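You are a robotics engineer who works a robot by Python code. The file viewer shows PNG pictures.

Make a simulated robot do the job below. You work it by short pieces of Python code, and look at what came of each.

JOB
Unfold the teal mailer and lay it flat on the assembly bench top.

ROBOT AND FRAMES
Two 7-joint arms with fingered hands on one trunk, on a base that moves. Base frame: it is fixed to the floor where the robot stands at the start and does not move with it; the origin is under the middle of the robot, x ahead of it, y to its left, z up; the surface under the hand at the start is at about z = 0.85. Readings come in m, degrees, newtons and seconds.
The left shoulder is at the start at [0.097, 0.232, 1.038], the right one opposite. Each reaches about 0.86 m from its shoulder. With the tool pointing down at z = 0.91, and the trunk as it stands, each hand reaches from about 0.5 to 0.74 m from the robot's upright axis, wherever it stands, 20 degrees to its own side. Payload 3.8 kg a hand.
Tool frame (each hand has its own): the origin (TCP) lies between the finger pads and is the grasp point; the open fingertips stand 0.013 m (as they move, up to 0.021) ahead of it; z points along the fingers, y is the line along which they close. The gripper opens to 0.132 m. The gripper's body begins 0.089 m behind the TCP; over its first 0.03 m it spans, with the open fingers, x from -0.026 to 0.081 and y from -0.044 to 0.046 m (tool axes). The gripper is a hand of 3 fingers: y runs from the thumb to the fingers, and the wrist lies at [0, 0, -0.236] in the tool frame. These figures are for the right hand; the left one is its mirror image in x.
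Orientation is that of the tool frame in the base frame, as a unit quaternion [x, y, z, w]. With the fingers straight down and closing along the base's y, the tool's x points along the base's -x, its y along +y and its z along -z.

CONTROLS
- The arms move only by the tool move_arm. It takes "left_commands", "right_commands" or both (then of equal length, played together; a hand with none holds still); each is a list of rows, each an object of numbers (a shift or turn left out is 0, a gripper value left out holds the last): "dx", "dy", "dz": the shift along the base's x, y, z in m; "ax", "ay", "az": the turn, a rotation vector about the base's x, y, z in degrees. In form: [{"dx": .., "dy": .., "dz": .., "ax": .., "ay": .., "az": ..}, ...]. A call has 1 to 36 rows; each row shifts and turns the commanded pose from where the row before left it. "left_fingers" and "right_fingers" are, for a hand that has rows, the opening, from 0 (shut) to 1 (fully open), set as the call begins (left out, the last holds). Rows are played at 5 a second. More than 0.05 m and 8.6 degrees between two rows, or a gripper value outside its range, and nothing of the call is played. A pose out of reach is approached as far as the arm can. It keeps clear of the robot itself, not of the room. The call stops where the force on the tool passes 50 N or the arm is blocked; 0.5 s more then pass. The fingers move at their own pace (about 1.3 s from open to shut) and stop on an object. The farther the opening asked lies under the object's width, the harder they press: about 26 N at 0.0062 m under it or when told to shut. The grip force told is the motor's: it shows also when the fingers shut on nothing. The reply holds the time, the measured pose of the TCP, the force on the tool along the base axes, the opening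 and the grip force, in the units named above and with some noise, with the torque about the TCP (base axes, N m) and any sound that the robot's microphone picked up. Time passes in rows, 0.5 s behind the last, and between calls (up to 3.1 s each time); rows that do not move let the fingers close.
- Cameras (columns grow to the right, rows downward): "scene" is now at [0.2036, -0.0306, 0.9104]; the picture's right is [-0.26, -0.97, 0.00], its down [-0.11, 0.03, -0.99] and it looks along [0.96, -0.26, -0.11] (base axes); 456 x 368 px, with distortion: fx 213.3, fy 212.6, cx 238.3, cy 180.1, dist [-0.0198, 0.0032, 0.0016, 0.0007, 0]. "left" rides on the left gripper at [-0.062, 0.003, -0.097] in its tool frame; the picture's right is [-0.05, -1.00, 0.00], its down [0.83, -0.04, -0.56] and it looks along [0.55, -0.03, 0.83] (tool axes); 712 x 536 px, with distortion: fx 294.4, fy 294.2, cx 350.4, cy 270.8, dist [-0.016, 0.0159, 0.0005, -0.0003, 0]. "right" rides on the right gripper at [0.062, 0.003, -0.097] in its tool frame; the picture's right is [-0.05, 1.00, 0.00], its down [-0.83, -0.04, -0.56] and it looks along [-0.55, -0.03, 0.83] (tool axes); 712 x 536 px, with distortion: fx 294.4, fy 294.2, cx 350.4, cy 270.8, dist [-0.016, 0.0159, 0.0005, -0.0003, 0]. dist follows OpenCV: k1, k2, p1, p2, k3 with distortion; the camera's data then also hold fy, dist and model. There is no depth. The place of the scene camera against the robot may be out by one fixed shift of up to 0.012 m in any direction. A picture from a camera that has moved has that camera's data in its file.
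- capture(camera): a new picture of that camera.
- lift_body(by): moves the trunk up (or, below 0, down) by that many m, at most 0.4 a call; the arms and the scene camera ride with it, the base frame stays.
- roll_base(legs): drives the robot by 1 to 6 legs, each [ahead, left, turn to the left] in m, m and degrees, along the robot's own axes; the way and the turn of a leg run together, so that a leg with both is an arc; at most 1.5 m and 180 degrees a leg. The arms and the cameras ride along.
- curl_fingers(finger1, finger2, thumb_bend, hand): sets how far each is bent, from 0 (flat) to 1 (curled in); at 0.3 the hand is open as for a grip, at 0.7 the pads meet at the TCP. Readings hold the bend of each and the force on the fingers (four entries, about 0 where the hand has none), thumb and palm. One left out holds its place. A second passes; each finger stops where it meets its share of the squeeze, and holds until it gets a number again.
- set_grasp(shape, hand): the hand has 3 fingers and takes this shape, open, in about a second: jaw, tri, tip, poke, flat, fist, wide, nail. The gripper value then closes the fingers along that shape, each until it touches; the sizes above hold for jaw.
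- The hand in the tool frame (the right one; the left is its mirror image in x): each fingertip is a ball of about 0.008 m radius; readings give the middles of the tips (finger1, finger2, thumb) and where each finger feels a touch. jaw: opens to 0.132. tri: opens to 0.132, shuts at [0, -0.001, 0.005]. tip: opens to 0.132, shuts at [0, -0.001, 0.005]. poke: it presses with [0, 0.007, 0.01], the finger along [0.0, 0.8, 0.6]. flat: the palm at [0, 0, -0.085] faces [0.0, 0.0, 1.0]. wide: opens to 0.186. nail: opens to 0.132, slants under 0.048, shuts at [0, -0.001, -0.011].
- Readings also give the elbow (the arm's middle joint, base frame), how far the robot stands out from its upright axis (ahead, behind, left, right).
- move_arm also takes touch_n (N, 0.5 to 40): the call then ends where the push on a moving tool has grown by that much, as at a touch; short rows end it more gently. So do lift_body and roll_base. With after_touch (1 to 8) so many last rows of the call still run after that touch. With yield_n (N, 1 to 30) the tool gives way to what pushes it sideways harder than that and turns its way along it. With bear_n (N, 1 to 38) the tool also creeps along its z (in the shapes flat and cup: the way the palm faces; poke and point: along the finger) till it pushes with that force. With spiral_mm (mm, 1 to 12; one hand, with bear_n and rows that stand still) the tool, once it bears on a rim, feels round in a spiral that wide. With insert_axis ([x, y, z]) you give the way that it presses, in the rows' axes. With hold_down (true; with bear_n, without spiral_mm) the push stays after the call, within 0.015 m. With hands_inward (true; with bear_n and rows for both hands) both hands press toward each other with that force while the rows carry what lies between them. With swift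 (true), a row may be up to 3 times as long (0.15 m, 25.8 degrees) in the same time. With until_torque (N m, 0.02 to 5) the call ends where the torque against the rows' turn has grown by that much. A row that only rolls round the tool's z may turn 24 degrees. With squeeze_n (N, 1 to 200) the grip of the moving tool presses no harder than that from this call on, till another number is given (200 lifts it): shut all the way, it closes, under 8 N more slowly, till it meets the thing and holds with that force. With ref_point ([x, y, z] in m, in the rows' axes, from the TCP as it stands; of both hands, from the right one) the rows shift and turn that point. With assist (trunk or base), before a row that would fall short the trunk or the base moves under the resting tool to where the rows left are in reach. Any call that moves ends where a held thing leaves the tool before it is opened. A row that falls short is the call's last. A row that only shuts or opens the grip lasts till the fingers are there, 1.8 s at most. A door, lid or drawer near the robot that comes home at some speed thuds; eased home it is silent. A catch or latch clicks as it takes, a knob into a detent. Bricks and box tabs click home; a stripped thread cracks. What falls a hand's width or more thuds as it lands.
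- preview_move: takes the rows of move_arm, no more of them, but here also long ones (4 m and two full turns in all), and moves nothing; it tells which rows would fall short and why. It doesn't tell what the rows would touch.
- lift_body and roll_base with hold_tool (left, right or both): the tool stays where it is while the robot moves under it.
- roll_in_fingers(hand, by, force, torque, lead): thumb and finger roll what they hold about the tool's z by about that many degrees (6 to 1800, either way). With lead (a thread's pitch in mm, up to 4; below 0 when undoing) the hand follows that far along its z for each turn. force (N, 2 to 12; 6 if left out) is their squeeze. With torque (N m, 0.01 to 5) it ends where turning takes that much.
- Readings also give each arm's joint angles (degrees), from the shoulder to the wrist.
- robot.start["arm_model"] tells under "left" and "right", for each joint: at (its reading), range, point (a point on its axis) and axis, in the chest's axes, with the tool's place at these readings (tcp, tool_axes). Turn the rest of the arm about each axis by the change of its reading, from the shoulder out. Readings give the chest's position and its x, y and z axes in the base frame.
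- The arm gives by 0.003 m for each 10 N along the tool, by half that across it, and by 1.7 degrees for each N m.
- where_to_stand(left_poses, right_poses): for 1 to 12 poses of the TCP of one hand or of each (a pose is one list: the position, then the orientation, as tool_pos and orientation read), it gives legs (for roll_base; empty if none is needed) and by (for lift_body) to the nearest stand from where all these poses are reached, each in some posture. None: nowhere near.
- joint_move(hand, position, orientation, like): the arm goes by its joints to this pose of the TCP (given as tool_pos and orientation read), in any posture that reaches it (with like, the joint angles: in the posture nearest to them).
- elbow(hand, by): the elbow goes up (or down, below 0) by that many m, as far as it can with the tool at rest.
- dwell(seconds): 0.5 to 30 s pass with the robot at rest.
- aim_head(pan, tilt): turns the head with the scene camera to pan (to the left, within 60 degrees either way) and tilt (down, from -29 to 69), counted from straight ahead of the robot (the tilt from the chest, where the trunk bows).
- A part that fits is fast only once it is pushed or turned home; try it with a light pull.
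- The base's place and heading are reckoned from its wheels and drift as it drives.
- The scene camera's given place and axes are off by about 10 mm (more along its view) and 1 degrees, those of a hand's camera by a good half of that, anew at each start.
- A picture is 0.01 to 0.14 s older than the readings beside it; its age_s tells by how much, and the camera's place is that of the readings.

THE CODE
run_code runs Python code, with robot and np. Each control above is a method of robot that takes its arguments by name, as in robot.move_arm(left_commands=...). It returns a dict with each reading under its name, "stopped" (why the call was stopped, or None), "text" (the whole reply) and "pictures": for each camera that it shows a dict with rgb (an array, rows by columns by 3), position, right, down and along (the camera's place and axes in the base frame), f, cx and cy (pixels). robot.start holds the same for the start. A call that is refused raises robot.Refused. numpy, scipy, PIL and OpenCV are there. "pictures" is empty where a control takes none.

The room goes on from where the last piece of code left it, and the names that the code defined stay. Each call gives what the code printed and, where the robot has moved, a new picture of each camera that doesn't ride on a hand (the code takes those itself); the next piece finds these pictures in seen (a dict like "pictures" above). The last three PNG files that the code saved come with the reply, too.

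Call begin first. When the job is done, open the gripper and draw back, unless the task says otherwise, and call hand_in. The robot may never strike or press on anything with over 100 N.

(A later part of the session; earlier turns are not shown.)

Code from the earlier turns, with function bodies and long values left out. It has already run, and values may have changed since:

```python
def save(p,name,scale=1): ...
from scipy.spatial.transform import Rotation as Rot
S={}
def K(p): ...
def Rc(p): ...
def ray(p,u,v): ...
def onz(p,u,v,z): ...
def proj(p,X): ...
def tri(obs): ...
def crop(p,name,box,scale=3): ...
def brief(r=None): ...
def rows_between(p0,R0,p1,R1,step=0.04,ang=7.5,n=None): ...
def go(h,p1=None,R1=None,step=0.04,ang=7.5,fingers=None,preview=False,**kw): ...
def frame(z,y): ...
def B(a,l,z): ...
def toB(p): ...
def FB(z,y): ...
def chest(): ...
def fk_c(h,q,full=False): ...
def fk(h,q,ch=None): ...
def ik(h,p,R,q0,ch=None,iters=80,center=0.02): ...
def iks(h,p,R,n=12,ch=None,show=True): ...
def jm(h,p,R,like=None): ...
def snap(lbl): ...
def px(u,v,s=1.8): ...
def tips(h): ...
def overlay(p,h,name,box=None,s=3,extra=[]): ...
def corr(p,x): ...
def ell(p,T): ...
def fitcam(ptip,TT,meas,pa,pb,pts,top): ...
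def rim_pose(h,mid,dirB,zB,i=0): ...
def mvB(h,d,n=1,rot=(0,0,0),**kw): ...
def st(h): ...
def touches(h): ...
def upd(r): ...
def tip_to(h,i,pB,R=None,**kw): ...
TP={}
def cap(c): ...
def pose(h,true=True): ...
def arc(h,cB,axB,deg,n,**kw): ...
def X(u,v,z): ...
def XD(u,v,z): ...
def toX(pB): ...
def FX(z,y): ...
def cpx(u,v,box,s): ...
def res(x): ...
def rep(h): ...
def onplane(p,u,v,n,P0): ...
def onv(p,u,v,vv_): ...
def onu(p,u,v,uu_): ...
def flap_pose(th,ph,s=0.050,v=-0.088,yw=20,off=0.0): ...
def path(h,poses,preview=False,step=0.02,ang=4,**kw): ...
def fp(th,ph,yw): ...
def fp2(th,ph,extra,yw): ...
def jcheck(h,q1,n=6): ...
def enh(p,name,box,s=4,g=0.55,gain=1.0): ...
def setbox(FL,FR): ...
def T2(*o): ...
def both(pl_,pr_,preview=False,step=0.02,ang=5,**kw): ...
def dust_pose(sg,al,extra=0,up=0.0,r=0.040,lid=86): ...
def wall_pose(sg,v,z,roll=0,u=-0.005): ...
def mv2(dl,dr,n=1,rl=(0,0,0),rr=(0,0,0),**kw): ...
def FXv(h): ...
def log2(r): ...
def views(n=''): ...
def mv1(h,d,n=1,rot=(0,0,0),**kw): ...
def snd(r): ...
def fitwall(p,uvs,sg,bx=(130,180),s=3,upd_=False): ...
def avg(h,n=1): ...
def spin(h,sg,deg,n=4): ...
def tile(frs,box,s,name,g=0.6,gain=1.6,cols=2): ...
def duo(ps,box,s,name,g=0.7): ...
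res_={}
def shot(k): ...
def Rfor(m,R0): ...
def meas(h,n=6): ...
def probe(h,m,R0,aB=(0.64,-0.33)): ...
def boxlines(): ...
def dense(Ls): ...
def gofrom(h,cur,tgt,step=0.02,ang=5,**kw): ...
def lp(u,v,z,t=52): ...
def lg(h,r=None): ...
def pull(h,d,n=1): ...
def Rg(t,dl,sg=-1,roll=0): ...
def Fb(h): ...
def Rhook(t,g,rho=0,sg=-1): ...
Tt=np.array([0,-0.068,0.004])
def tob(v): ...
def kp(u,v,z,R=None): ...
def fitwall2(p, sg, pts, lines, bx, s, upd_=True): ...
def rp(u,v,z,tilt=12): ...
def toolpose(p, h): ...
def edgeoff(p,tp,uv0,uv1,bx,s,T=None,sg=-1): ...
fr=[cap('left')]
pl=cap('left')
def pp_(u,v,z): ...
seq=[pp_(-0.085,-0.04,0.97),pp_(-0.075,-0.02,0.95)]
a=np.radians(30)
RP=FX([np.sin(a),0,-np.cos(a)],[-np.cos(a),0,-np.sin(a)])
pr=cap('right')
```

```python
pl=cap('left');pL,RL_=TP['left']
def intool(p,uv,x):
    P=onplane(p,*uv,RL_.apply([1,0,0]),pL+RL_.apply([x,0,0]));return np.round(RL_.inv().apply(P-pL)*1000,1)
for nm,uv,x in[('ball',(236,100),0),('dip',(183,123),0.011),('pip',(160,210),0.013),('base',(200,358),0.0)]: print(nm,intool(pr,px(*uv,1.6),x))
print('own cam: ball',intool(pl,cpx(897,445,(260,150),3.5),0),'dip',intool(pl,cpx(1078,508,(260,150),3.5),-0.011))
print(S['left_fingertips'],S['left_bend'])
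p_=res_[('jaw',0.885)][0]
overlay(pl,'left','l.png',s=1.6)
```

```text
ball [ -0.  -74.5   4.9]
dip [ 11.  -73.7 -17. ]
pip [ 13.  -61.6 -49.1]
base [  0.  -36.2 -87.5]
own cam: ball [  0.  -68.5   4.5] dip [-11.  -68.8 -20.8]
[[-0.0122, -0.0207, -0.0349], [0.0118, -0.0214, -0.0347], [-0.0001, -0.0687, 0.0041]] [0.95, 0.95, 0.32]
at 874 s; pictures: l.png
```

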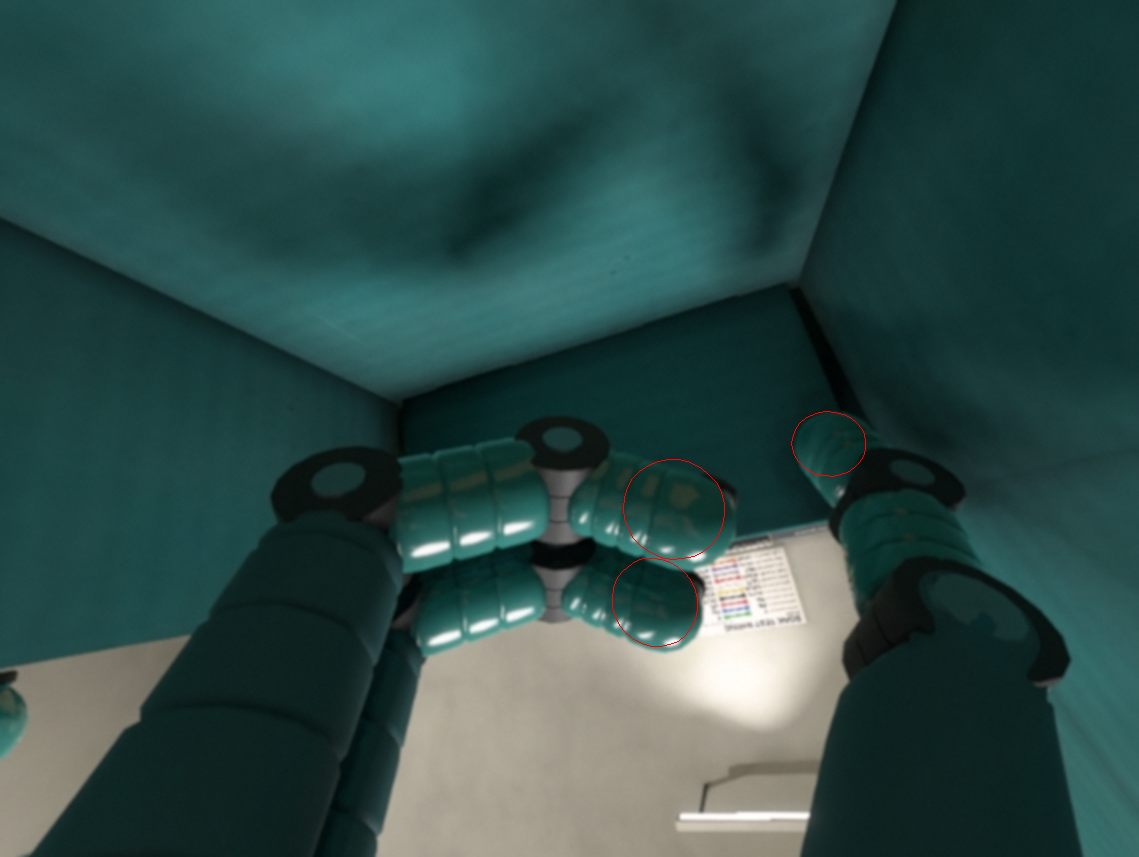

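```python
E=[toX(toB(onz(pr,*px(u,v,1.6),0.922))) for u,v in[(555,10),(578,370),(592,628)]];print(np.round(E,4))
uw=E[1][0]+0.002
path('right',[pp_(uw-0.004,-0.012,0.925),pp_(uw+0.0,-0.012,0.903)],touch_n=4);rep('right')
r=upd(robot.move_arm(right_commands=[{}]*6,right_fingers=0.0,squeeze_n=14));lg('right',r);rep('right')
pr=cap('right');overlay(pr,'right','r.png',s=1.6)
```

```text
[[-0.0805 -0.1013  0.922 ]
 [-0.0836 -0.0191  0.922 ]
 [-0.0873  0.1101  0.922 ]]
  err [-0.0011  0.0012 -0.0022] aerr 0.2 [80.6, 46.7, -78.7, 128.1, -131.9, 92.2, 105.2]
right stop None B [ 0.6526 -0.0932  0.9048] F [-0.  -0.2  0.9] ff [0.0, 0.0, 0.0, 0.0, 0.0, 0.0] w 0.0262 {}
  tips [[-0.1022, -0.0224, 0.8898], [-0.1005, 0.0013, 0.8906], [-0.0641, -0.0104, 0.9118]] touch []
r F [ 0.  -0.2  0.2] ff [6.3, 6.4, 0.1, 0.0, 12.7, 0.0] w 0.0008 tc-T(box mm) [[4.7, 1.9, 0.6], [4.4, 0.2, 0.2], [-6.2, -0.4, -0.4]]  []
  tips [[-0.0895, -0.0264, 0.8977], [-0.0894, -0.0011, 0.8975], [-0.0753, -0.0136, 0.9072]] touch [[-0.0848, -0.0244, 0.8983], [-0.085, -0.0008, 0.8977], [-0.0815, -0.014, 0.9068]]
at 878 s; pictures: scene, r.png
```

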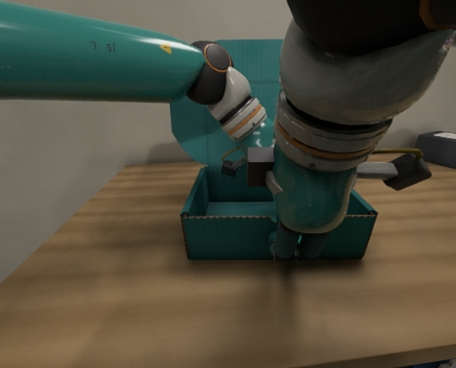

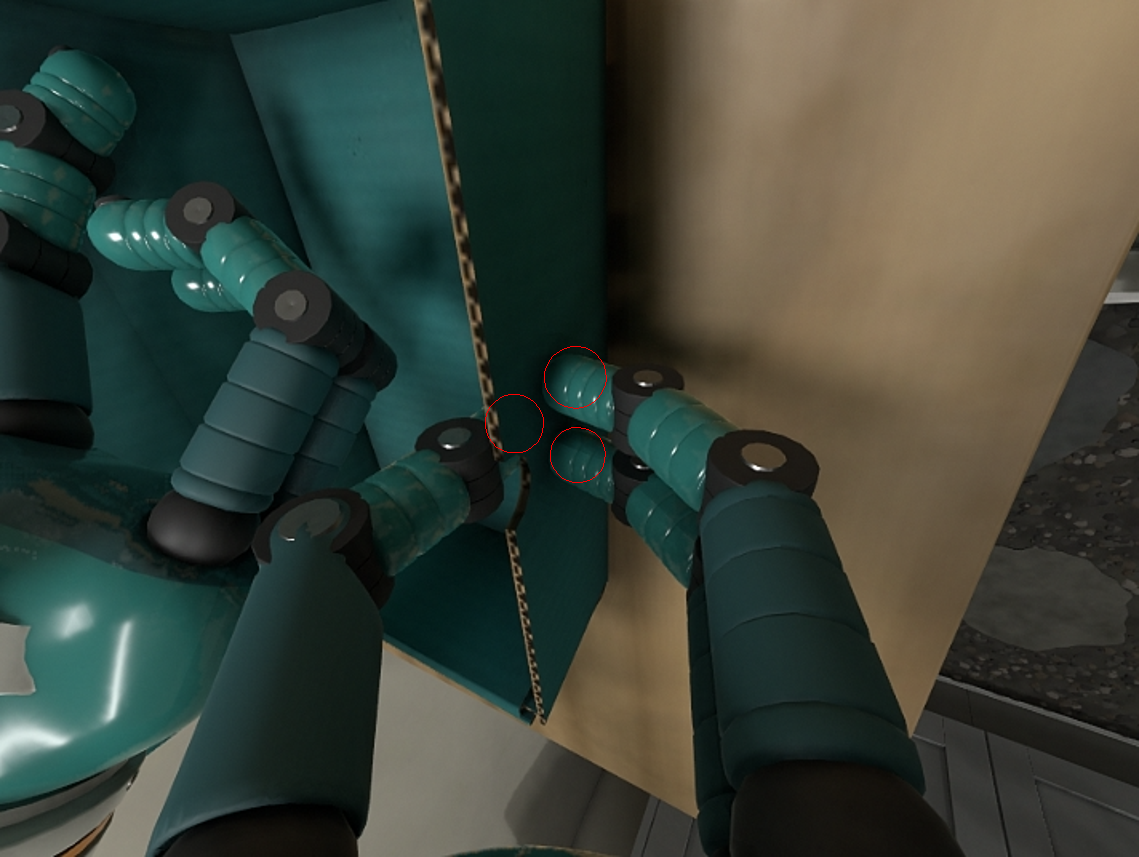

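```python
RK=Rhook(45,13,-1)
path('left',[kp(0.055,-0.088,0.895)],touch_n=3);rep('left')
for k in range(12):
    r=mv1('left',(0.0015,0,0))
    if S['left_finger forces'][4]>1.2:break
lg('left');rep('left');lg('right')
pl=cap('left');enh(pl,'l.png',(260,150,620,370),3.5,g=0.55,gain=2.0)
```

```text
err [-0.0017 -0.0003  0.0004] aerr 0.4 [78.9, 21.8, -70.8, 69.9, -76.1, 47.5, 30.5]
left stop None B [ 0.7163 -0.1632  0.8855] F [-0.  -0.2 -0.5] ff [0.1, 0.0, 0.1, 0.1, 0.0, 0.0] w 0.048 {}
  tips [[0.0096, -0.0449, 0.9062], [0.0046, -0.0617, 0.9227], [0.0541, -0.0881, 0.8956]] touch []
l F [-2.4  0.4 -0.5] ff [0.0, 0.0, 0.0, 0.0, 4.4, 0.0] w 0.0465 tc-T(box mm) [None, None, [13.9, 13.9, 13.3]]  
  tips [[0.0208, -0.0449, 0.904], [0.0159, -0.0616, 0.9204], [0.0656, -0.0861, 0.8953]] touch [None, None, [0.0794, -0.0722, 0.9086]]
r F [ 2.8 -0.9  0. ] ff [4.3, 6.2, 0.1, 0.1, 14.7, 0.0] w 0.0007 tc-T(box mm) [[6.1, 1.4, 1.6], [5.7, 0.0, 1.1], [-5.6, -0.2, -0.8]]
at 885 s; pictures: scene, l.png
```

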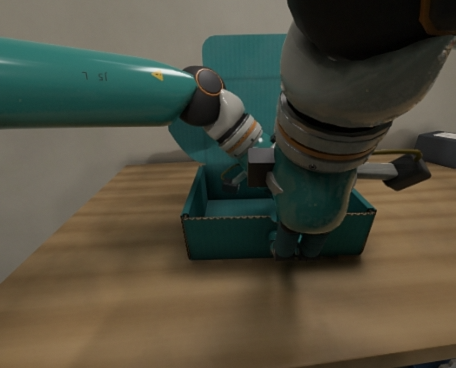

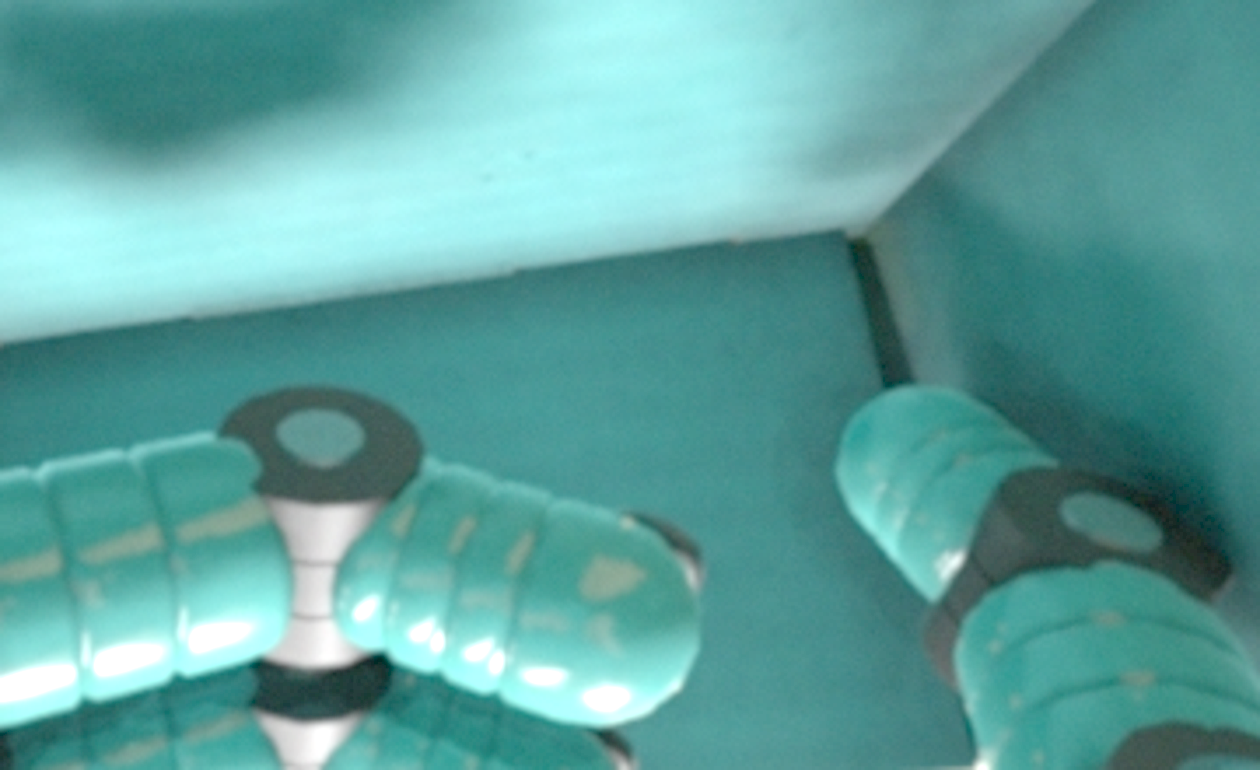

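```python
r=mv1('left',(-0.007,0.006,0.012))
r=upd(robot.move_arm(right_commands=[{}]*4,right_fingers=0.0,squeeze_n=5));lg('right',r)
r=mv1('left',(-0.002,0.0,0.06),n=2)
r=upd(robot.move_arm(left_commands=[{}]*8,left_fingers=0.9));lg('left',r);print(S['left_fingertips'],S['left_bend'])
r=upd(robot.curl_fingers(hand='left',finger1=0.95,finger2=0.95));r=upd(robot.dwell(seconds=1));print(S['left_fingertips'],S['left_bend'])
pl=cap('left');enh(pl,'l.png',(260,150,620,370),3.5,g=0.55,gain=2.0);lg('right')
```

```text
r F [-0.1  0.  -0.1] ff [3.3, 3.0, 0.0, 0.0, 6.5, 0.1] w 0.0002 tc-T(box mm) [[6.4, 0.9, 0.8], [5.1, 1.0, 0.8], [-7.7, -0.2, 0.4]]  []
l F [ 6.3 -6.2  2.3] ff [0.0, 0.0, 0.0, 0.0, 0.1, 0.1] w 0.1195 tc-T(box mm) [[-0.5, 44.0, 36.0], None, None]  []
[[-0.0115, 0.0675, 0.0054], [0.012, 0.0686, 0.0055], [0.0008, -0.0678, 0.0043]] [0.33, 0.34, 0.34]
[[-0.012, -0.0206, -0.0241], [0.0115, -0.02, -0.0244], [0.0, -0.0677, 0.004]] [0.9, 0.9, 0.35]
r F [ 0.3 -0.   0.1] ff [2.9, 3.2, 0.1, 0.0, 6.1, 0.0] w 0.0004 tc-T(box mm) [[6.5, 0.6, 0.2], [6.7, 1.0, -0.0], [-6.5, 1.4, -0.0]]
at 893 s; pictures: scene, l.png
```

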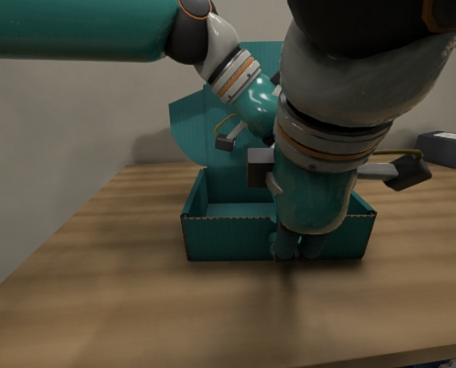

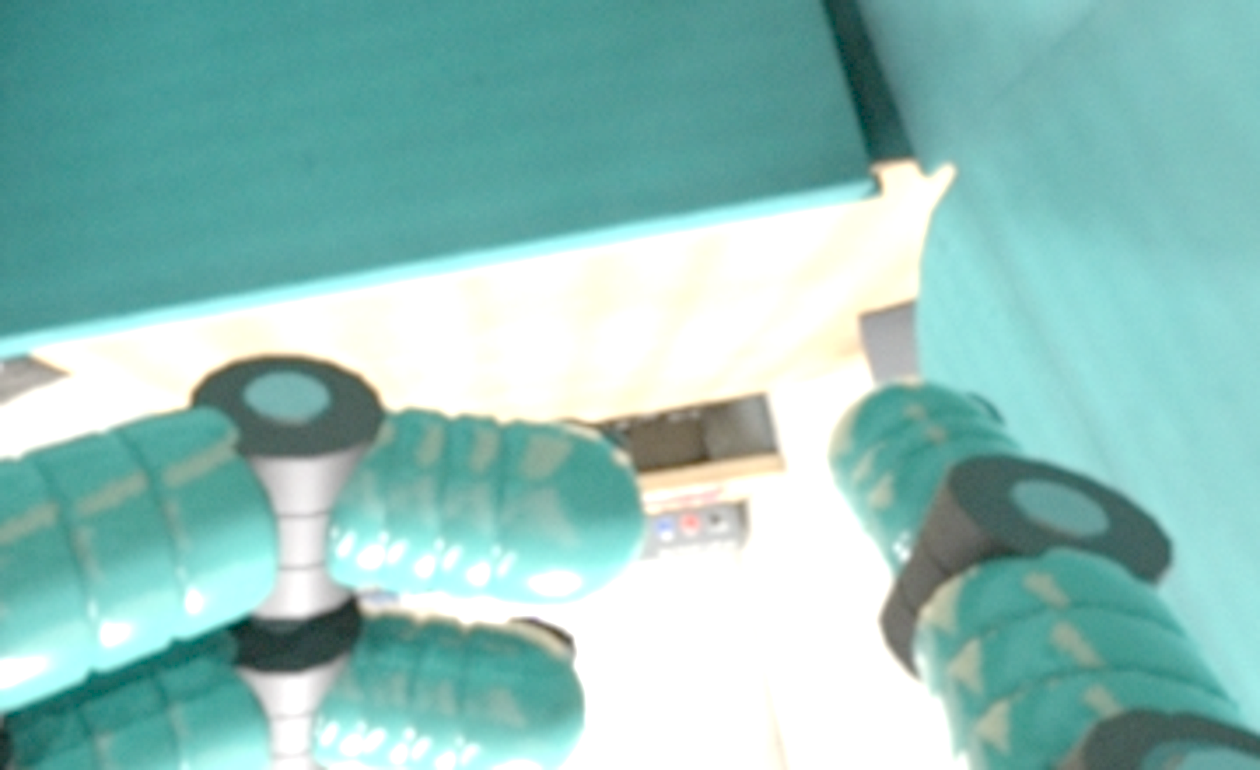

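```python
RK=Rhook(45,14,1)
path('left',[kp(0.055,-0.086,0.94),kp(0.057,-0.088,0.89)],touch_n=3);rep('left')
for k in range(12):
    r=mv1('left',(0.0015,0,0))
    if S['left_finger forces'][4]>1.0:break
lg('left');rep('left')
for k in range(14):
    r=mv1('left',(0.0,-0.0015,0));lg('left')
    if FXv('left')[1]>2.0:break
rep('left');lg('right')
pl=cap('left');enh(pl,'l.png',(260,150,620,370),3.5,g=0.55,gain=2.0)
```

```text
err [ 0.0019  0.0001 -0.0028] aerr 0.5 [78.6, 20.0, -69.3, 64.9, -73.1, 50.8, 25.3]
left stop None B [ 0.7229 -0.1607  0.8815] F [-0.7 -0.5 -0.4] ff [0.0, 0.1, 0.0, 0.0, 0.0, 0.0] w 0.0477 {}
  tips [[0.0165, -0.0443, 0.8993], [0.0119, -0.0601, 0.916], [0.0599, -0.0888, 0.8877]] touch []
l F [-1.5  0.5  0.3] ff [0.1, 0.0, 0.0, 0.0, 1.8, 0.1] w 0.047 tc-T(box mm) [None, None, [10.3, 15.5, 13.3]]  
  tips [[0.0225, -0.0455, 0.9026], [0.0179, -0.0613, 0.9193], [0.0651, -0.0894, 0.8912]] touch [None, None, [0.0755, -0.0739, 0.9045]]
l F [-2.1  0.8  0.5] ff [0.0, 0.0, 0.0, 0.0, 2.3, 0.1] w 0.0469 tc-T(box mm) [None, None, [10.6, 13.7, 15.4]]  
l F [-1.9  0.9  0. ] ff [0.0, 0.1, 0.0, 0.0, 1.4, 0.0] w 0.0472 tc-T(box mm) [None, None, [11.9, 14.1, 14.8]]  
l F [-1.9  0.8  0.1] ff [0.0, 0.1, 0.0, 0.0, 2.2, 0.0] w 0.0468 tc-T(box mm) [None, None, [13.6, 14.1, 14.1]]  
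l F [-1.2  0.6  0.1] ff [0.0, 0.0, 0.0, 0.0, 1.1, 0.0] w 0.0474 tc-T(box mm) [None, None, [10.0, 14.7, 14.1]]  
l F [-1.3  0.3  0.2] ff [0.0, 0.1, 0.0, 0.0, 1.6, 0.0] w 0.0468 tc-T(box mm) [None, None, [13.6, 13.0, 13.1]]  
l F [-1.2  0.3 -0. ] ff [0.0, 0.1, 0.0, 0.0, 0.7, 0.0] w 0.0476 tc-T(box mm) [None, None, [11.1, 13.6, 13.9]]  
l F [-0.6  0.1 -0.2] ff [0.1, 0.0, 0.1, 0.0, 1.1, 0.0] w 0.0473 tc-T(box mm) [None, None, [11.5, 13.5, 14.4]]  
l F [-1.7  0.7  0. ] ff [0.1, 0.0, 0.1, 0.0, 8.9, 0.1] w 0.0476 tc-T(box mm) [None, None, [11.8, 13.1, 13.4]]  
l F [-2.4  1.   0.2] ff [0.1, 0.1, 0.0, 0.0, 9.4, 0.1] w 0.0475 tc-T(box mm) [None, None, [13.1, 13.8, 14.5]]  
l F [-2.5  0.9 -0.3] ff [0.0, 0.0, 0.1, 0.0, 1.9, 0.1] w 0.047 tc-T(box mm) [None, None, [11.2, 15.1, 14.8]]  
l F [-2.4  1.2  0.6] ff [0.1, 0.1, 0.0, 0.0, 10.1, 0.0] w 0.0472 tc-T(box mm) [None, None, [10.5, 15.5, 13.9]]  
l F [-3.4  1.4 -0. ] ff [0.1, 0.0, 0.0, 0.0, 2.8, 0.0] w 0.0467 tc-T(box mm) [None, None, [10.5, 14.9, 13.7]]  
l F [-2.8  1.3 -0.1] ff [0.0, 0.0, 0.1, 0.1, 10.8, 0.1] w 0.0468 tc-T(box mm) [None, None, [11.2, 15.2, 14.1]]  
l F [-4.4  1.4 -0.1] ff [0.0, 0.0, 0.1, 0.0, 11.8, 0.1] w 0.0468 tc-T(box mm) [None, None, [11.9, 14.3, 13.4]]  
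  tips [[0.0221, -0.0647, 0.9016], [0.0176, -0.0805, 0.9183], [0.0637, -0.1087, 0.8887]] touch [None, None, [0.0757, -0.0944, 0.902]]
r F [ 4.3 -1.9 -0.2] ff [1.3, 1.1, 0.0, 0.0, 7.0, 0.1] w 0.0002 tc-T(box mm) [[6.7, 0.3, 0.4], [6.9, -1.3, 0.7], [-5.3, 0.5, 4.0]]
at 911 s; pictures: scene, l.png
```

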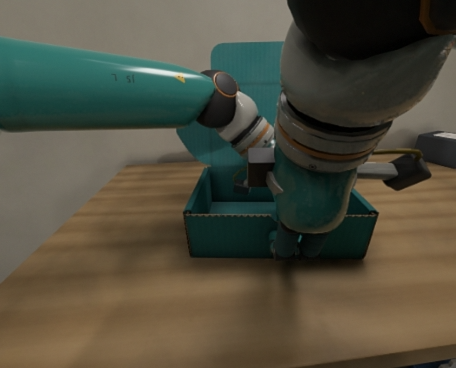

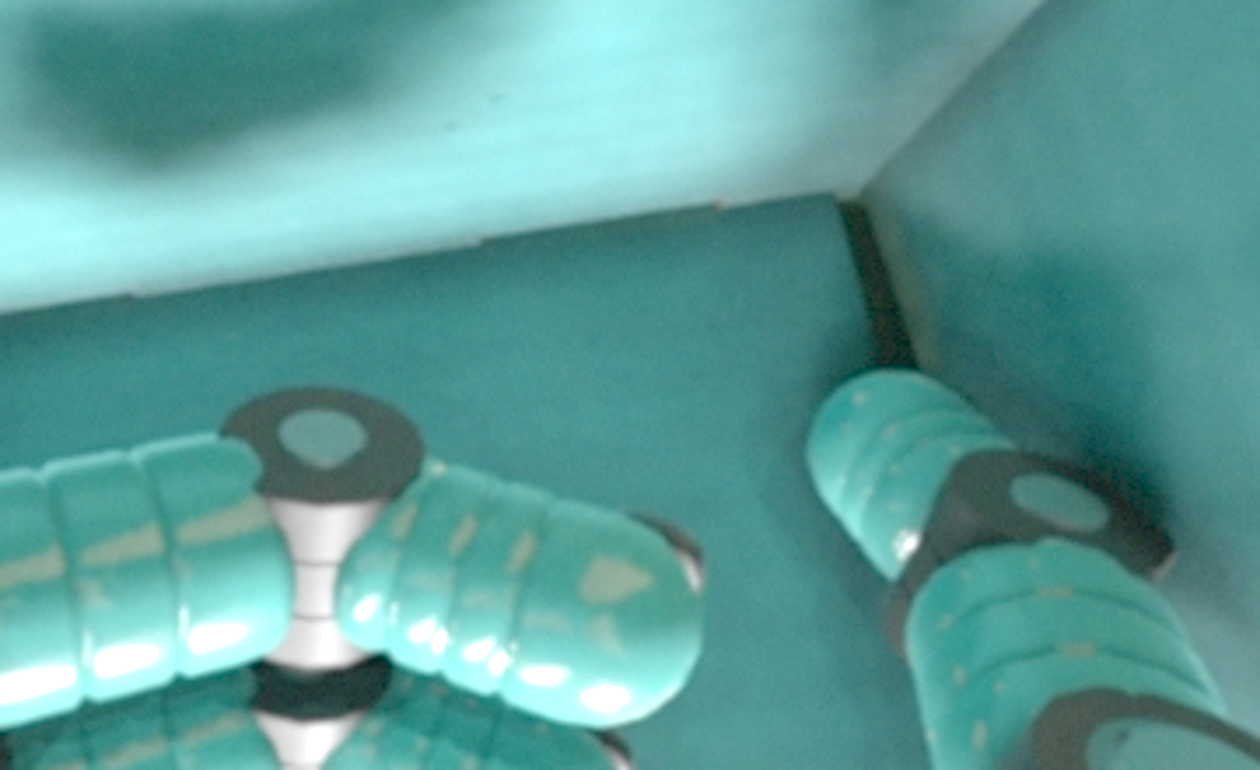

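```python
edgeoff(pl,TP['left'],(834,194),(878,368),(260,150),3.5)
print([np.round(toX(toB(onz(pl,*cpx(u,v,(260,150),3.5),0.8534))),4) for u,v in[(834,194),(490,241),(0,317),(862,190),(1040,0)]])
print(S['left_fingertips'][2],S['left_bend'])
for k in range(8):
    r=mv1('left',(-0.0015,-0.0003,0));lg('left')
    if FXv('left')[0]>5:break
rep('left');lg('right')
pl=cap('left');enh(pl,'l.png',(260,150,620,370),3.5,g=0.55,gain=2.0)
```

```text
ball [ 0.0637 -0.1087  0.8887] corner [ 0.0701 -0.1223  0.8534] edge [ 0.0704 -0.1223  0.8775] | if pad touches: end-ball du 4.4 mm dv -13.6 du 6.7
[array([ 0.0701, -0.1223,  0.8534]), array([ 0.0244, -0.1188,  0.8534]), array([-0.0446, -0.1167,  0.8534]), array([ 0.0737, -0.1225,  0.8534]), array([ 0.0744, -0.0796,  0.8534])]
[0.0, -0.0671, 0.0048] [0.95, 0.95, 0.32]
l F [-2.8  1.6  0.1] ff [0.0, 0.1, 0.0, 0.0, 3.1, 0.0] w 0.0465 tc-T(box mm) [None, None, [11.7, 14.2, 13.8]]  
l F [-1.6  1.4 -0.1] ff [0.0, 0.0, 0.0, 0.0, 5.6, 0.0] w 0.0468 tc-T(box mm) [None, None, [11.6, 13.7, 14.2]]  
l F [-1.5  1.2 -0.3] ff [0.0, 0.0, 0.0, 0.0, 2.2, 0.1] w 0.0472 tc-T(box mm) [None, None, [-0.8, -8.6, 1.0]]  
l F [-0.3  0.3 -0.5] ff [0.1, 0.0, 0.1, 0.0, 0.3, 0.1] w 0.0473 tc-T(box mm) [None, None, [4.6, -3.8, -1.6]]  
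l F [-0.9 -0.1 -0.6] ff [0.0, 0.0, 0.1, 0.0, 0.8, 0.0] w 0.0477 tc-T(box mm) [None, None, [12.5, 14.2, 13.8]]  
l F [0.3 0.8 0.2] ff [0.0, 0.0, 0.0, 0.0, 0.4, 0.1] w 0.0479 tc-T(box mm) [None, None, [1.2, -9.0, -0.1]]  
l F [ 0.4 -0.1  0. ] ff [0.1, 0.0, 0.1, 0.0, 0.5, 0.0] w 0.0481 tc-T(box mm) [None, None, [5.3, -9.6, -0.8]]  
l F [ 1.1 -0.8 -0.6] ff [0.0, 0.0, 0.1, 0.1, 0.8, 0.0] w 0.0486 tc-T(box mm) [None, None, [4.9, -9.7, -0.6]]  
  tips [[0.012, -0.0677, 0.9015], [0.0074, -0.0835, 0.9181], [0.056, -0.1121, 0.8894]] touch [None, None, [0.061, -0.1217, 0.8888]]
r F [-1.4  0.3 -0.1] ff [4.5, 1.7, 0.0, 0.0, 5.1, 0.1] w 0.0002 tc-T(box mm) [[5.3, 0.1, 0.5], [6.9, -1.1, -0.0], [-6.5, 0.5, 3.3]]
at 916 s; pictures: scene, l.png
```

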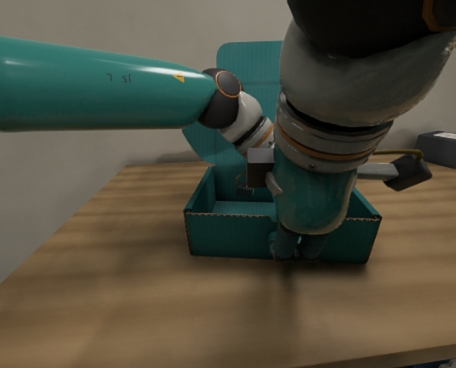

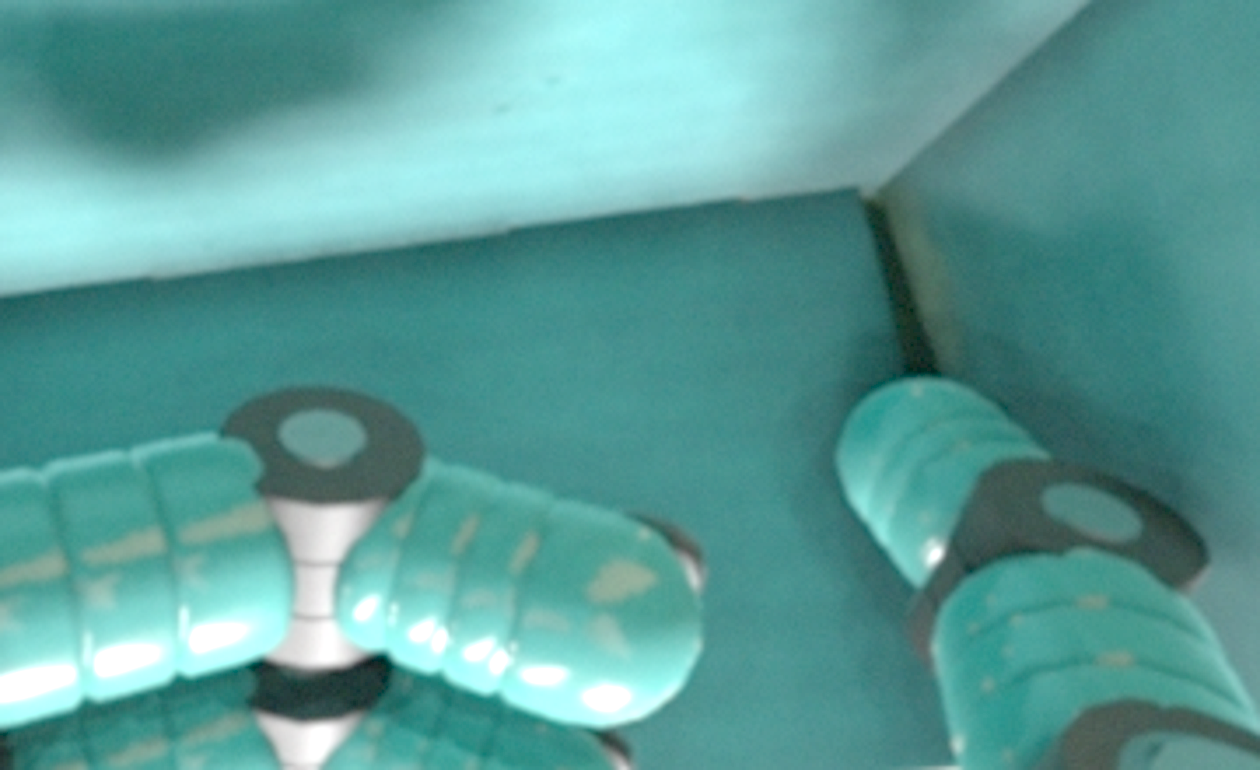

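```python
def nailB(): return toX(toB(tips('left')[2]))+np.array([0.005,-0.0097,0])
piv=np.array([-0.083,-0.013])
nb=nailB();rv=nb[:2]-piv;print(nb,np.degrees(np.arctan2(-rv[1],rv[0])),np.linalg.norm(rv))
for k in range(7):
    a=np.radians(1.0);r2=np.array([[np.cos(a),-np.sin(a)],[np.sin(a),np.cos(a)]])@rv
    Fr=FXv('left')[:2]@(rv/np.linalg.norm(rv))
    r2=r2*(1-np.clip(0.0005*(3.5-Fr),-0.001,0.0012)/np.linalg.norm(r2))
    d=r2-rv;rv=r2
    r=mv1('left',(d[0],d[1],0));lg('left')
    if r['stopped']:break
rep('left');lg('right')
pl=cap('left');enh(pl,'l.png',(260,150,620,370),3.5,g=0.55,gain=2.0)
```

```text
[ 0.061  -0.1218  0.8894] 37.05566352272783 0.18047432265631194
l F [-0.1  0.4  0.4] ff [0.0, 0.0, 0.0, 0.1, 0.3, 0.1] w 0.0476 tc-T(box mm) [None, None, None]  
l F [-0.2  0.  -0.3] ff [0.0, 0.1, 0.0, 0.1, 0.2, 0.0] w 0.0476 tc-T(box mm) [None, None, None]  
l F [0.2 0.3 0.8] ff [0.1, 0.0, 0.1, 0.1, 0.0, 0.0] w 0.0476 tc-T(box mm) [None, None, None]  
l F [ 0.1  0.3 -0.3] ff [0.0, 0.0, 0.1, 0.0, 0.0, 0.0] w 0.0476 tc-T(box mm) [None, None, None]  
l F [ 0.  -0.   0.1] ff [0.0, 0.0, 0.0, 0.0, 0.0, 0.0] w 0.0477 tc-T(box mm) [None, None, None]  
l F [0.3 0.1 0.1] ff [0.1, 0.0, 0.0, 0.0, 0.1, 0.0] w 0.0475 tc-T(box mm) [None, None, None]  
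l F [ 0.1 -0.3 -0.4] ff [0.0, 0.0, 0.0, 0.0, 0.1, 0.1] w 0.0477 tc-T(box mm) [None, None, None]  
  tips [[0.0165, -0.0458, 0.9022], [0.0119, -0.0616, 0.9189], [0.0596, -0.0897, 0.8898]] touch []
r F [ 0.7  0.1 -0.3] ff [3.0, 2.2, 0.1, 0.0, 5.3, 0.0] w 0.0004 tc-T(box mm) [[5.1, 0.2, 1.3], [7.3, -0.1, 0.0], [-5.9, 0.4, 2.0]]
at 921 s; pictures: scene, l.png
```

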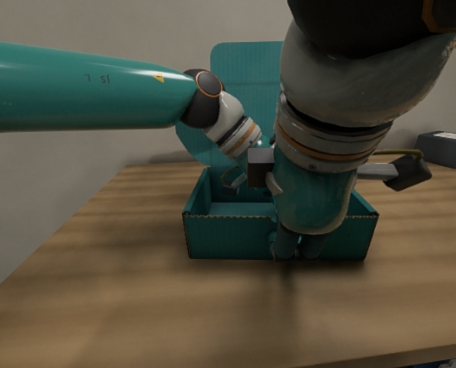

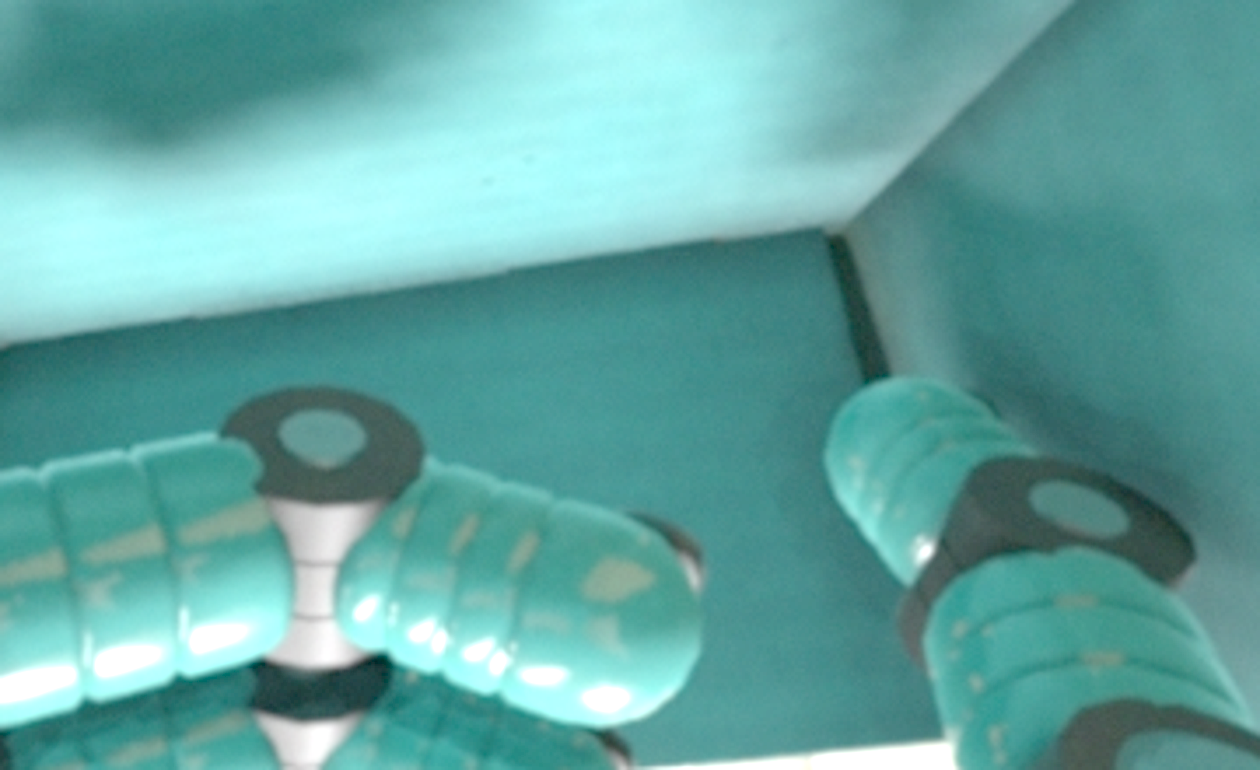

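```python
r=mv1('left',(-0.004,0.0,0))
r=upd(robot.move_arm(right_commands=[{}]*3,right_fingers=0.0,squeeze_n=10));lg('right',r)
for k in range(8):
    r=mv1('right',(0,0,-0.0015))
    if FXv('right')[2]>6:break
lg('right')
r=upd(robot.move_arm(right_commands=[{}]*3,right_fingers=0.0,squeeze_n=200));lg('right',r)
for k in range(8):
    r=mv1('right',(0,0,-0.0015))
    if FXv('right')[2]>17:break
lg('right');rep('right');print(S['right_moment'])
pl=cap('left');TPL=(TP['left'][0].copy(),TP['left'][1]);enh(pl,'l.png',(230,150,590,390),3.5,g=0.55,gain=2.0)
```

```text
r F [ 0.2 -0.1  0.3] ff [5.0, 4.2, 0.0, 0.0, 9.0, 0.0] w 0.0004 tc-T(box mm) [[6.8, 0.6, 1.8], [6.7, -0.7, 0.3], [-5.9, -0.0, 2.7]]  []
r F [-1.6  0.   9.8] ff [6.8, 5.5, 0.1, 0.0, 10.7, 0.0] w 0.0005 tc-T(box mm) [[5.7, 1.0, 1.9], [4.5, 0.1, 1.1], [-5.9, 0.4, 1.0]]  
r F [-2.8 -0.1  9. ] ff [13.0, 12.4, 0.0, 0.0, 23.1, 0.0] w 0.0008 tc-T(box mm) [[4.6, 0.3, -1.4], [6.1, -1.6, -1.3], [-4.2, -0.8, -0.3]]  []
r F [-5.7 -4.1 19.6] ff [14.0, 14.9, 0.0, 0.1, 25.6, 0.0] w 0.0014 tc-T(box mm) [[5.1, 0.3, -1.3], [4.2, -1.3, -1.5], [-3.4, -1.0, 0.7]]  
  tips [[-0.089, -0.0238, 0.8945], [-0.0886, 0.0007, 0.8954], [-0.0784, -0.0109, 0.9026]] touch [[-0.0838, -0.0235, 0.8932], [-0.0844, -0.0006, 0.894], [-0.0818, -0.012, 0.9032]]
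[0.04, 0.18, -0.05]
at 931 s; pictures: scene, l.png
```

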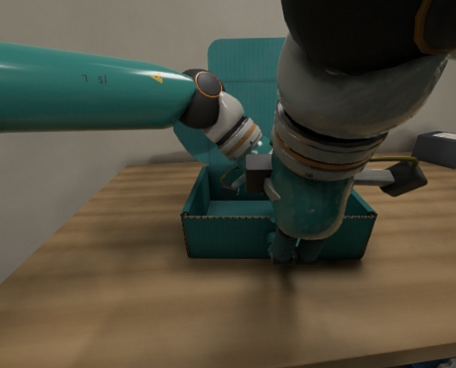

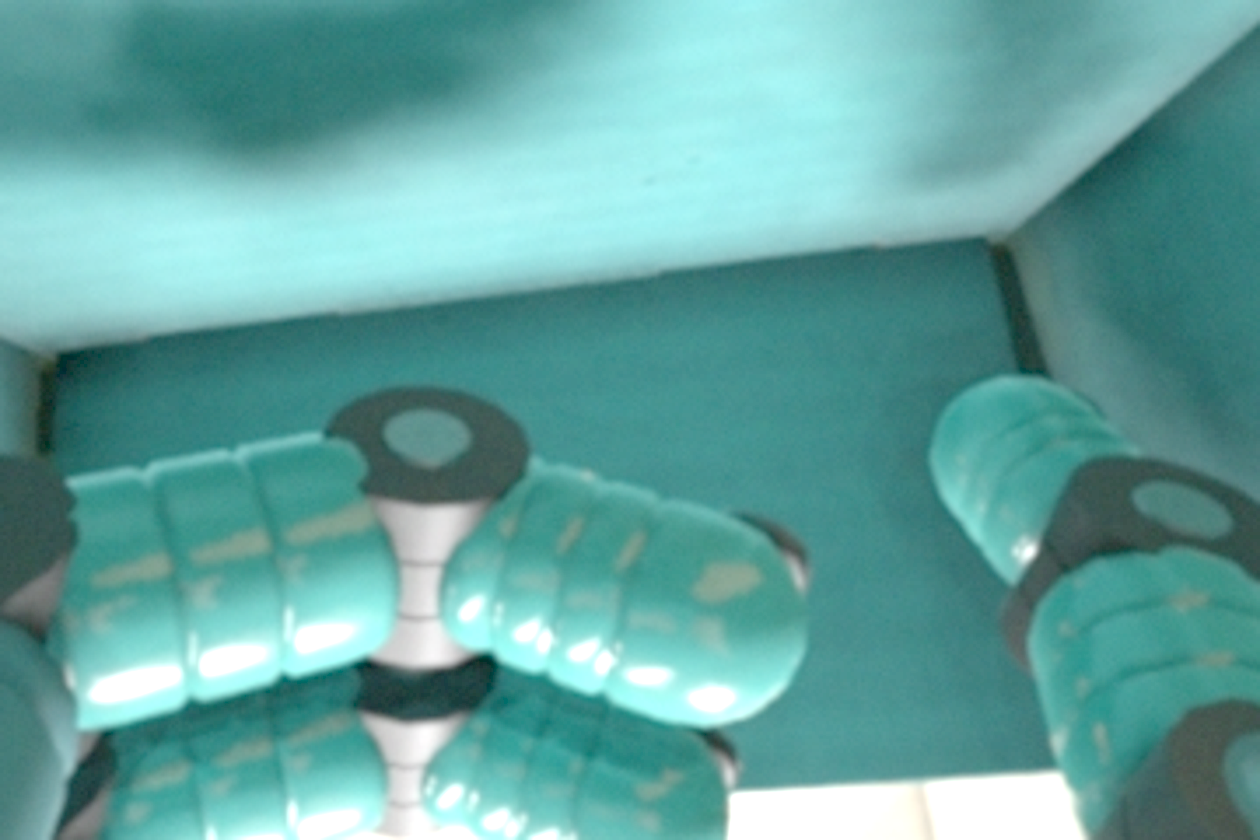

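```python
fitwall2(pl,-1,{'bb':(987,236),'bf':(57,352)},[('bb','tb',(1018,372)),('bf','tf',(52,452)),('tf','tb',(1055,771)),('tf','tb',(735,790))],(230,150),3.5)
RK=Rhook(45,14,1)
print(toX(toB(TPL[0]+TPL[1].apply(Tt))))
gofrom('left',TPL,kp(0.060,-0.092,0.888));lg('left')
for k in range(8):
    r=mv1('left',(0.0012,0,0))
    if S['left_finger forces'][4]>1.5:break
lg('left');rep('left')
for k in range(12):
    r=mv1('left',(0.0,-0.0012,0));lg('left')
    if FXv('left')[1]>3.5:break
rep('left');lg('right')
pl=cap('left');enh(pl,'l.png',(260,150,620,370),3.5,g=0.55,gain=2.0)
```

```text
u0,v0,slope,z0 [ 0.0017 -0.1119 -0.0863  0.8566] [ 0.7  0.3 -2.1  3.2  1.1  0.6  4.  -0.8  1.7]
[ 0.7464 -0.095 ] -10.755746393494228
[ 0.0508 -0.0797  0.8903]
left None [-2.1  1.6  0.2]
l F [-2.1  1.6  0.2] ff [0.1, 0.0, 0.1, 0.0, 4.1, 0.0] w 0.0469 tc-T(box mm) [None, None, [11.4, 15.1, 14.8]]  
l F [-2.1  1.  -0.1] ff [0.0, 0.0, 0.0, 0.0, 2.4, 0.1] w 0.0469 tc-T(box mm) [None, None, [10.4, 15.4, 14.2]]  
  tips [[0.0177, -0.049, 0.9026], [0.0133, -0.0649, 0.9192], [0.0601, -0.0929, 0.8898]] touch [None, None, [0.0705, -0.0775, 0.904]]
l F [-2.2  1.5  0.2] ff [0.0, 0.0, 0.0, 0.1, 4.3, 0.0] w 0.0465 tc-T(box mm) [None, None, [10.8, 15.0, 14.4]]  
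l F [-3.2  4.2 -0.1] ff [0.1, 0.0, 0.0, 0.0, 11.2, 0.1] w 0.0464 tc-T(box mm) [None, None, [4.2, -9.2, -1.6]]  
  tips [[0.0167, -0.0498, 0.9003], [0.0124, -0.0658, 0.9168], [0.0581, -0.094, 0.8868]] touch [None, None, [0.0622, -0.1033, 0.8852]]
r F [-1.8 -4.1 17.5] ff [13.4, 12.9, 0.0, 0.0, 26.3, 0.0] w 0.0017 tc-T(box mm) [[5.8, -0.9, -4.0], [5.6, -1.6, -3.2], [-5.1, -1.1, 0.1]]
at 934 s; pictures: scene, l.png
```

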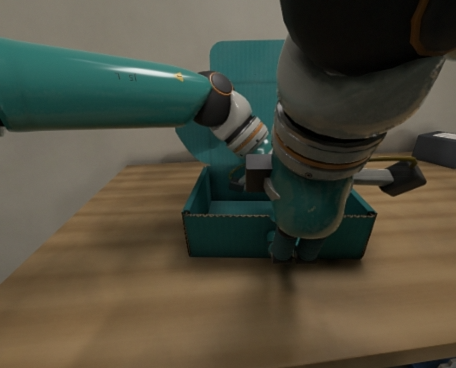

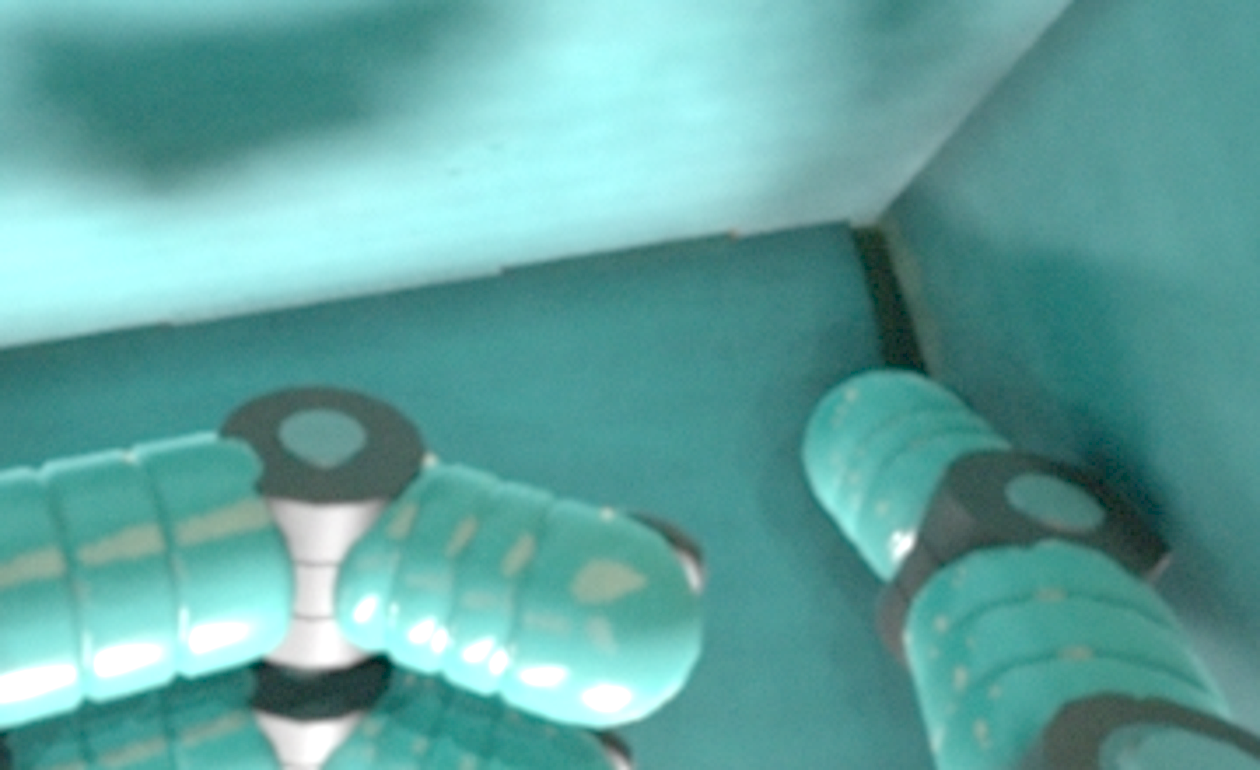

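```python
def rotabout(h,c,rot,d=(0,0,0),n=1,**kw):
    # c: point in box frame, rot: rotvec deg in box axes
    p,R=pose(h);cb=B(*X(*c));dR=Rot.from_rotvec(np.radians(B(*XD(*rot))));dp=cb+dR.apply(p-cb)-p
    return mv1(h,tob(dp)+np.array(d),n=n,rot=rot,**kw)
kn=toX(toB(tips('left')[2]))+np.array([0,0.015,0.014])
r=mv1('left',(0,0.0015,0));lg('left')
r=rotabout('left',kn,(0,-2.8,2.8));lg('left')
for k in range(6):
    r=mv1('left',(0.0002,-0.001,-0.001));lg('left')
    if FXv('left')[1]>4.5:break
rep('left');lg('right')
pl=cap('left');enh(pl,'l.png',(260,150,620,370),3.5,g=0.55,gain=2.0)
```

```text
l F [-3.6  2.2  0.1] ff [0.0, 0.1, 0.0, 0.0, 8.1, 0.0] w 0.0465 tc-T(box mm) [None, None, [11.8, 16.3, 15.2]]  
l F [-2.6  1.4 -0.1] ff [0.0, 0.0, 0.1, 0.0, 2.0, 0.0] w 0.0469 tc-T(box mm) [None, None, [9.1, 14.2, 14.6]]  
l F [-2.   0.7  0.3] ff [0.0, 0.0, 0.0, 0.0, 8.8, 0.1] w 0.0472 tc-T(box mm) [None, None, [9.8, 15.1, 16.0]]  
l F [-3.2  1.5  0.1] ff [0.1, 0.0, 0.1, 0.1, 8.7, 0.0] w 0.047 tc-T(box mm) [None, None, [10.0, 14.7, 16.4]]  
l F [-3.5  1.8  0.1] ff [0.0, 0.1, 0.1, 0.0, 11.4, 0.0] w 0.0474 tc-T(box mm) [None, None, [9.7, 14.0, 14.6]]  
l F [-3.9  2.4  1.4] ff [0.0, 0.0, 0.0, 0.0, 4.3, 0.0] w 0.0465 tc-T(box mm) [None, None, [5.3, -2.2, -0.9]]  
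l F [-3.8  3.5  1.2] ff [0.0, 0.1, 0.0, 0.0, 6.7, 0.1] w 0.0464 tc-T(box mm) [None, None, [4.4, -5.6, -0.4]]  
l F [-4.9  5.2  2.6] ff [0.0, 0.1, 0.1, 0.0, 16.8, 0.0] w 0.0468 tc-T(box mm) [None, None, [5.1, -8.5, -0.5]]  
  tips [[0.0169, -0.0552, 0.893], [0.0125, -0.0714, 0.9094], [0.0613, -0.0967, 0.8825]] touch [None, None, [0.0664, -0.1052, 0.882]]
r F [ 0.3 -3.9 16.8] ff [12.8, 12.2, 0.0, 0.0, 27.4, 0.0] w 0.0018 tc-T(box mm) [[6.8, -1.5, -2.8], [6.2, -1.3, -4.4], [-5.1, -1.3, -0.6]]
at 940 s; pictures: scene, l.png
```

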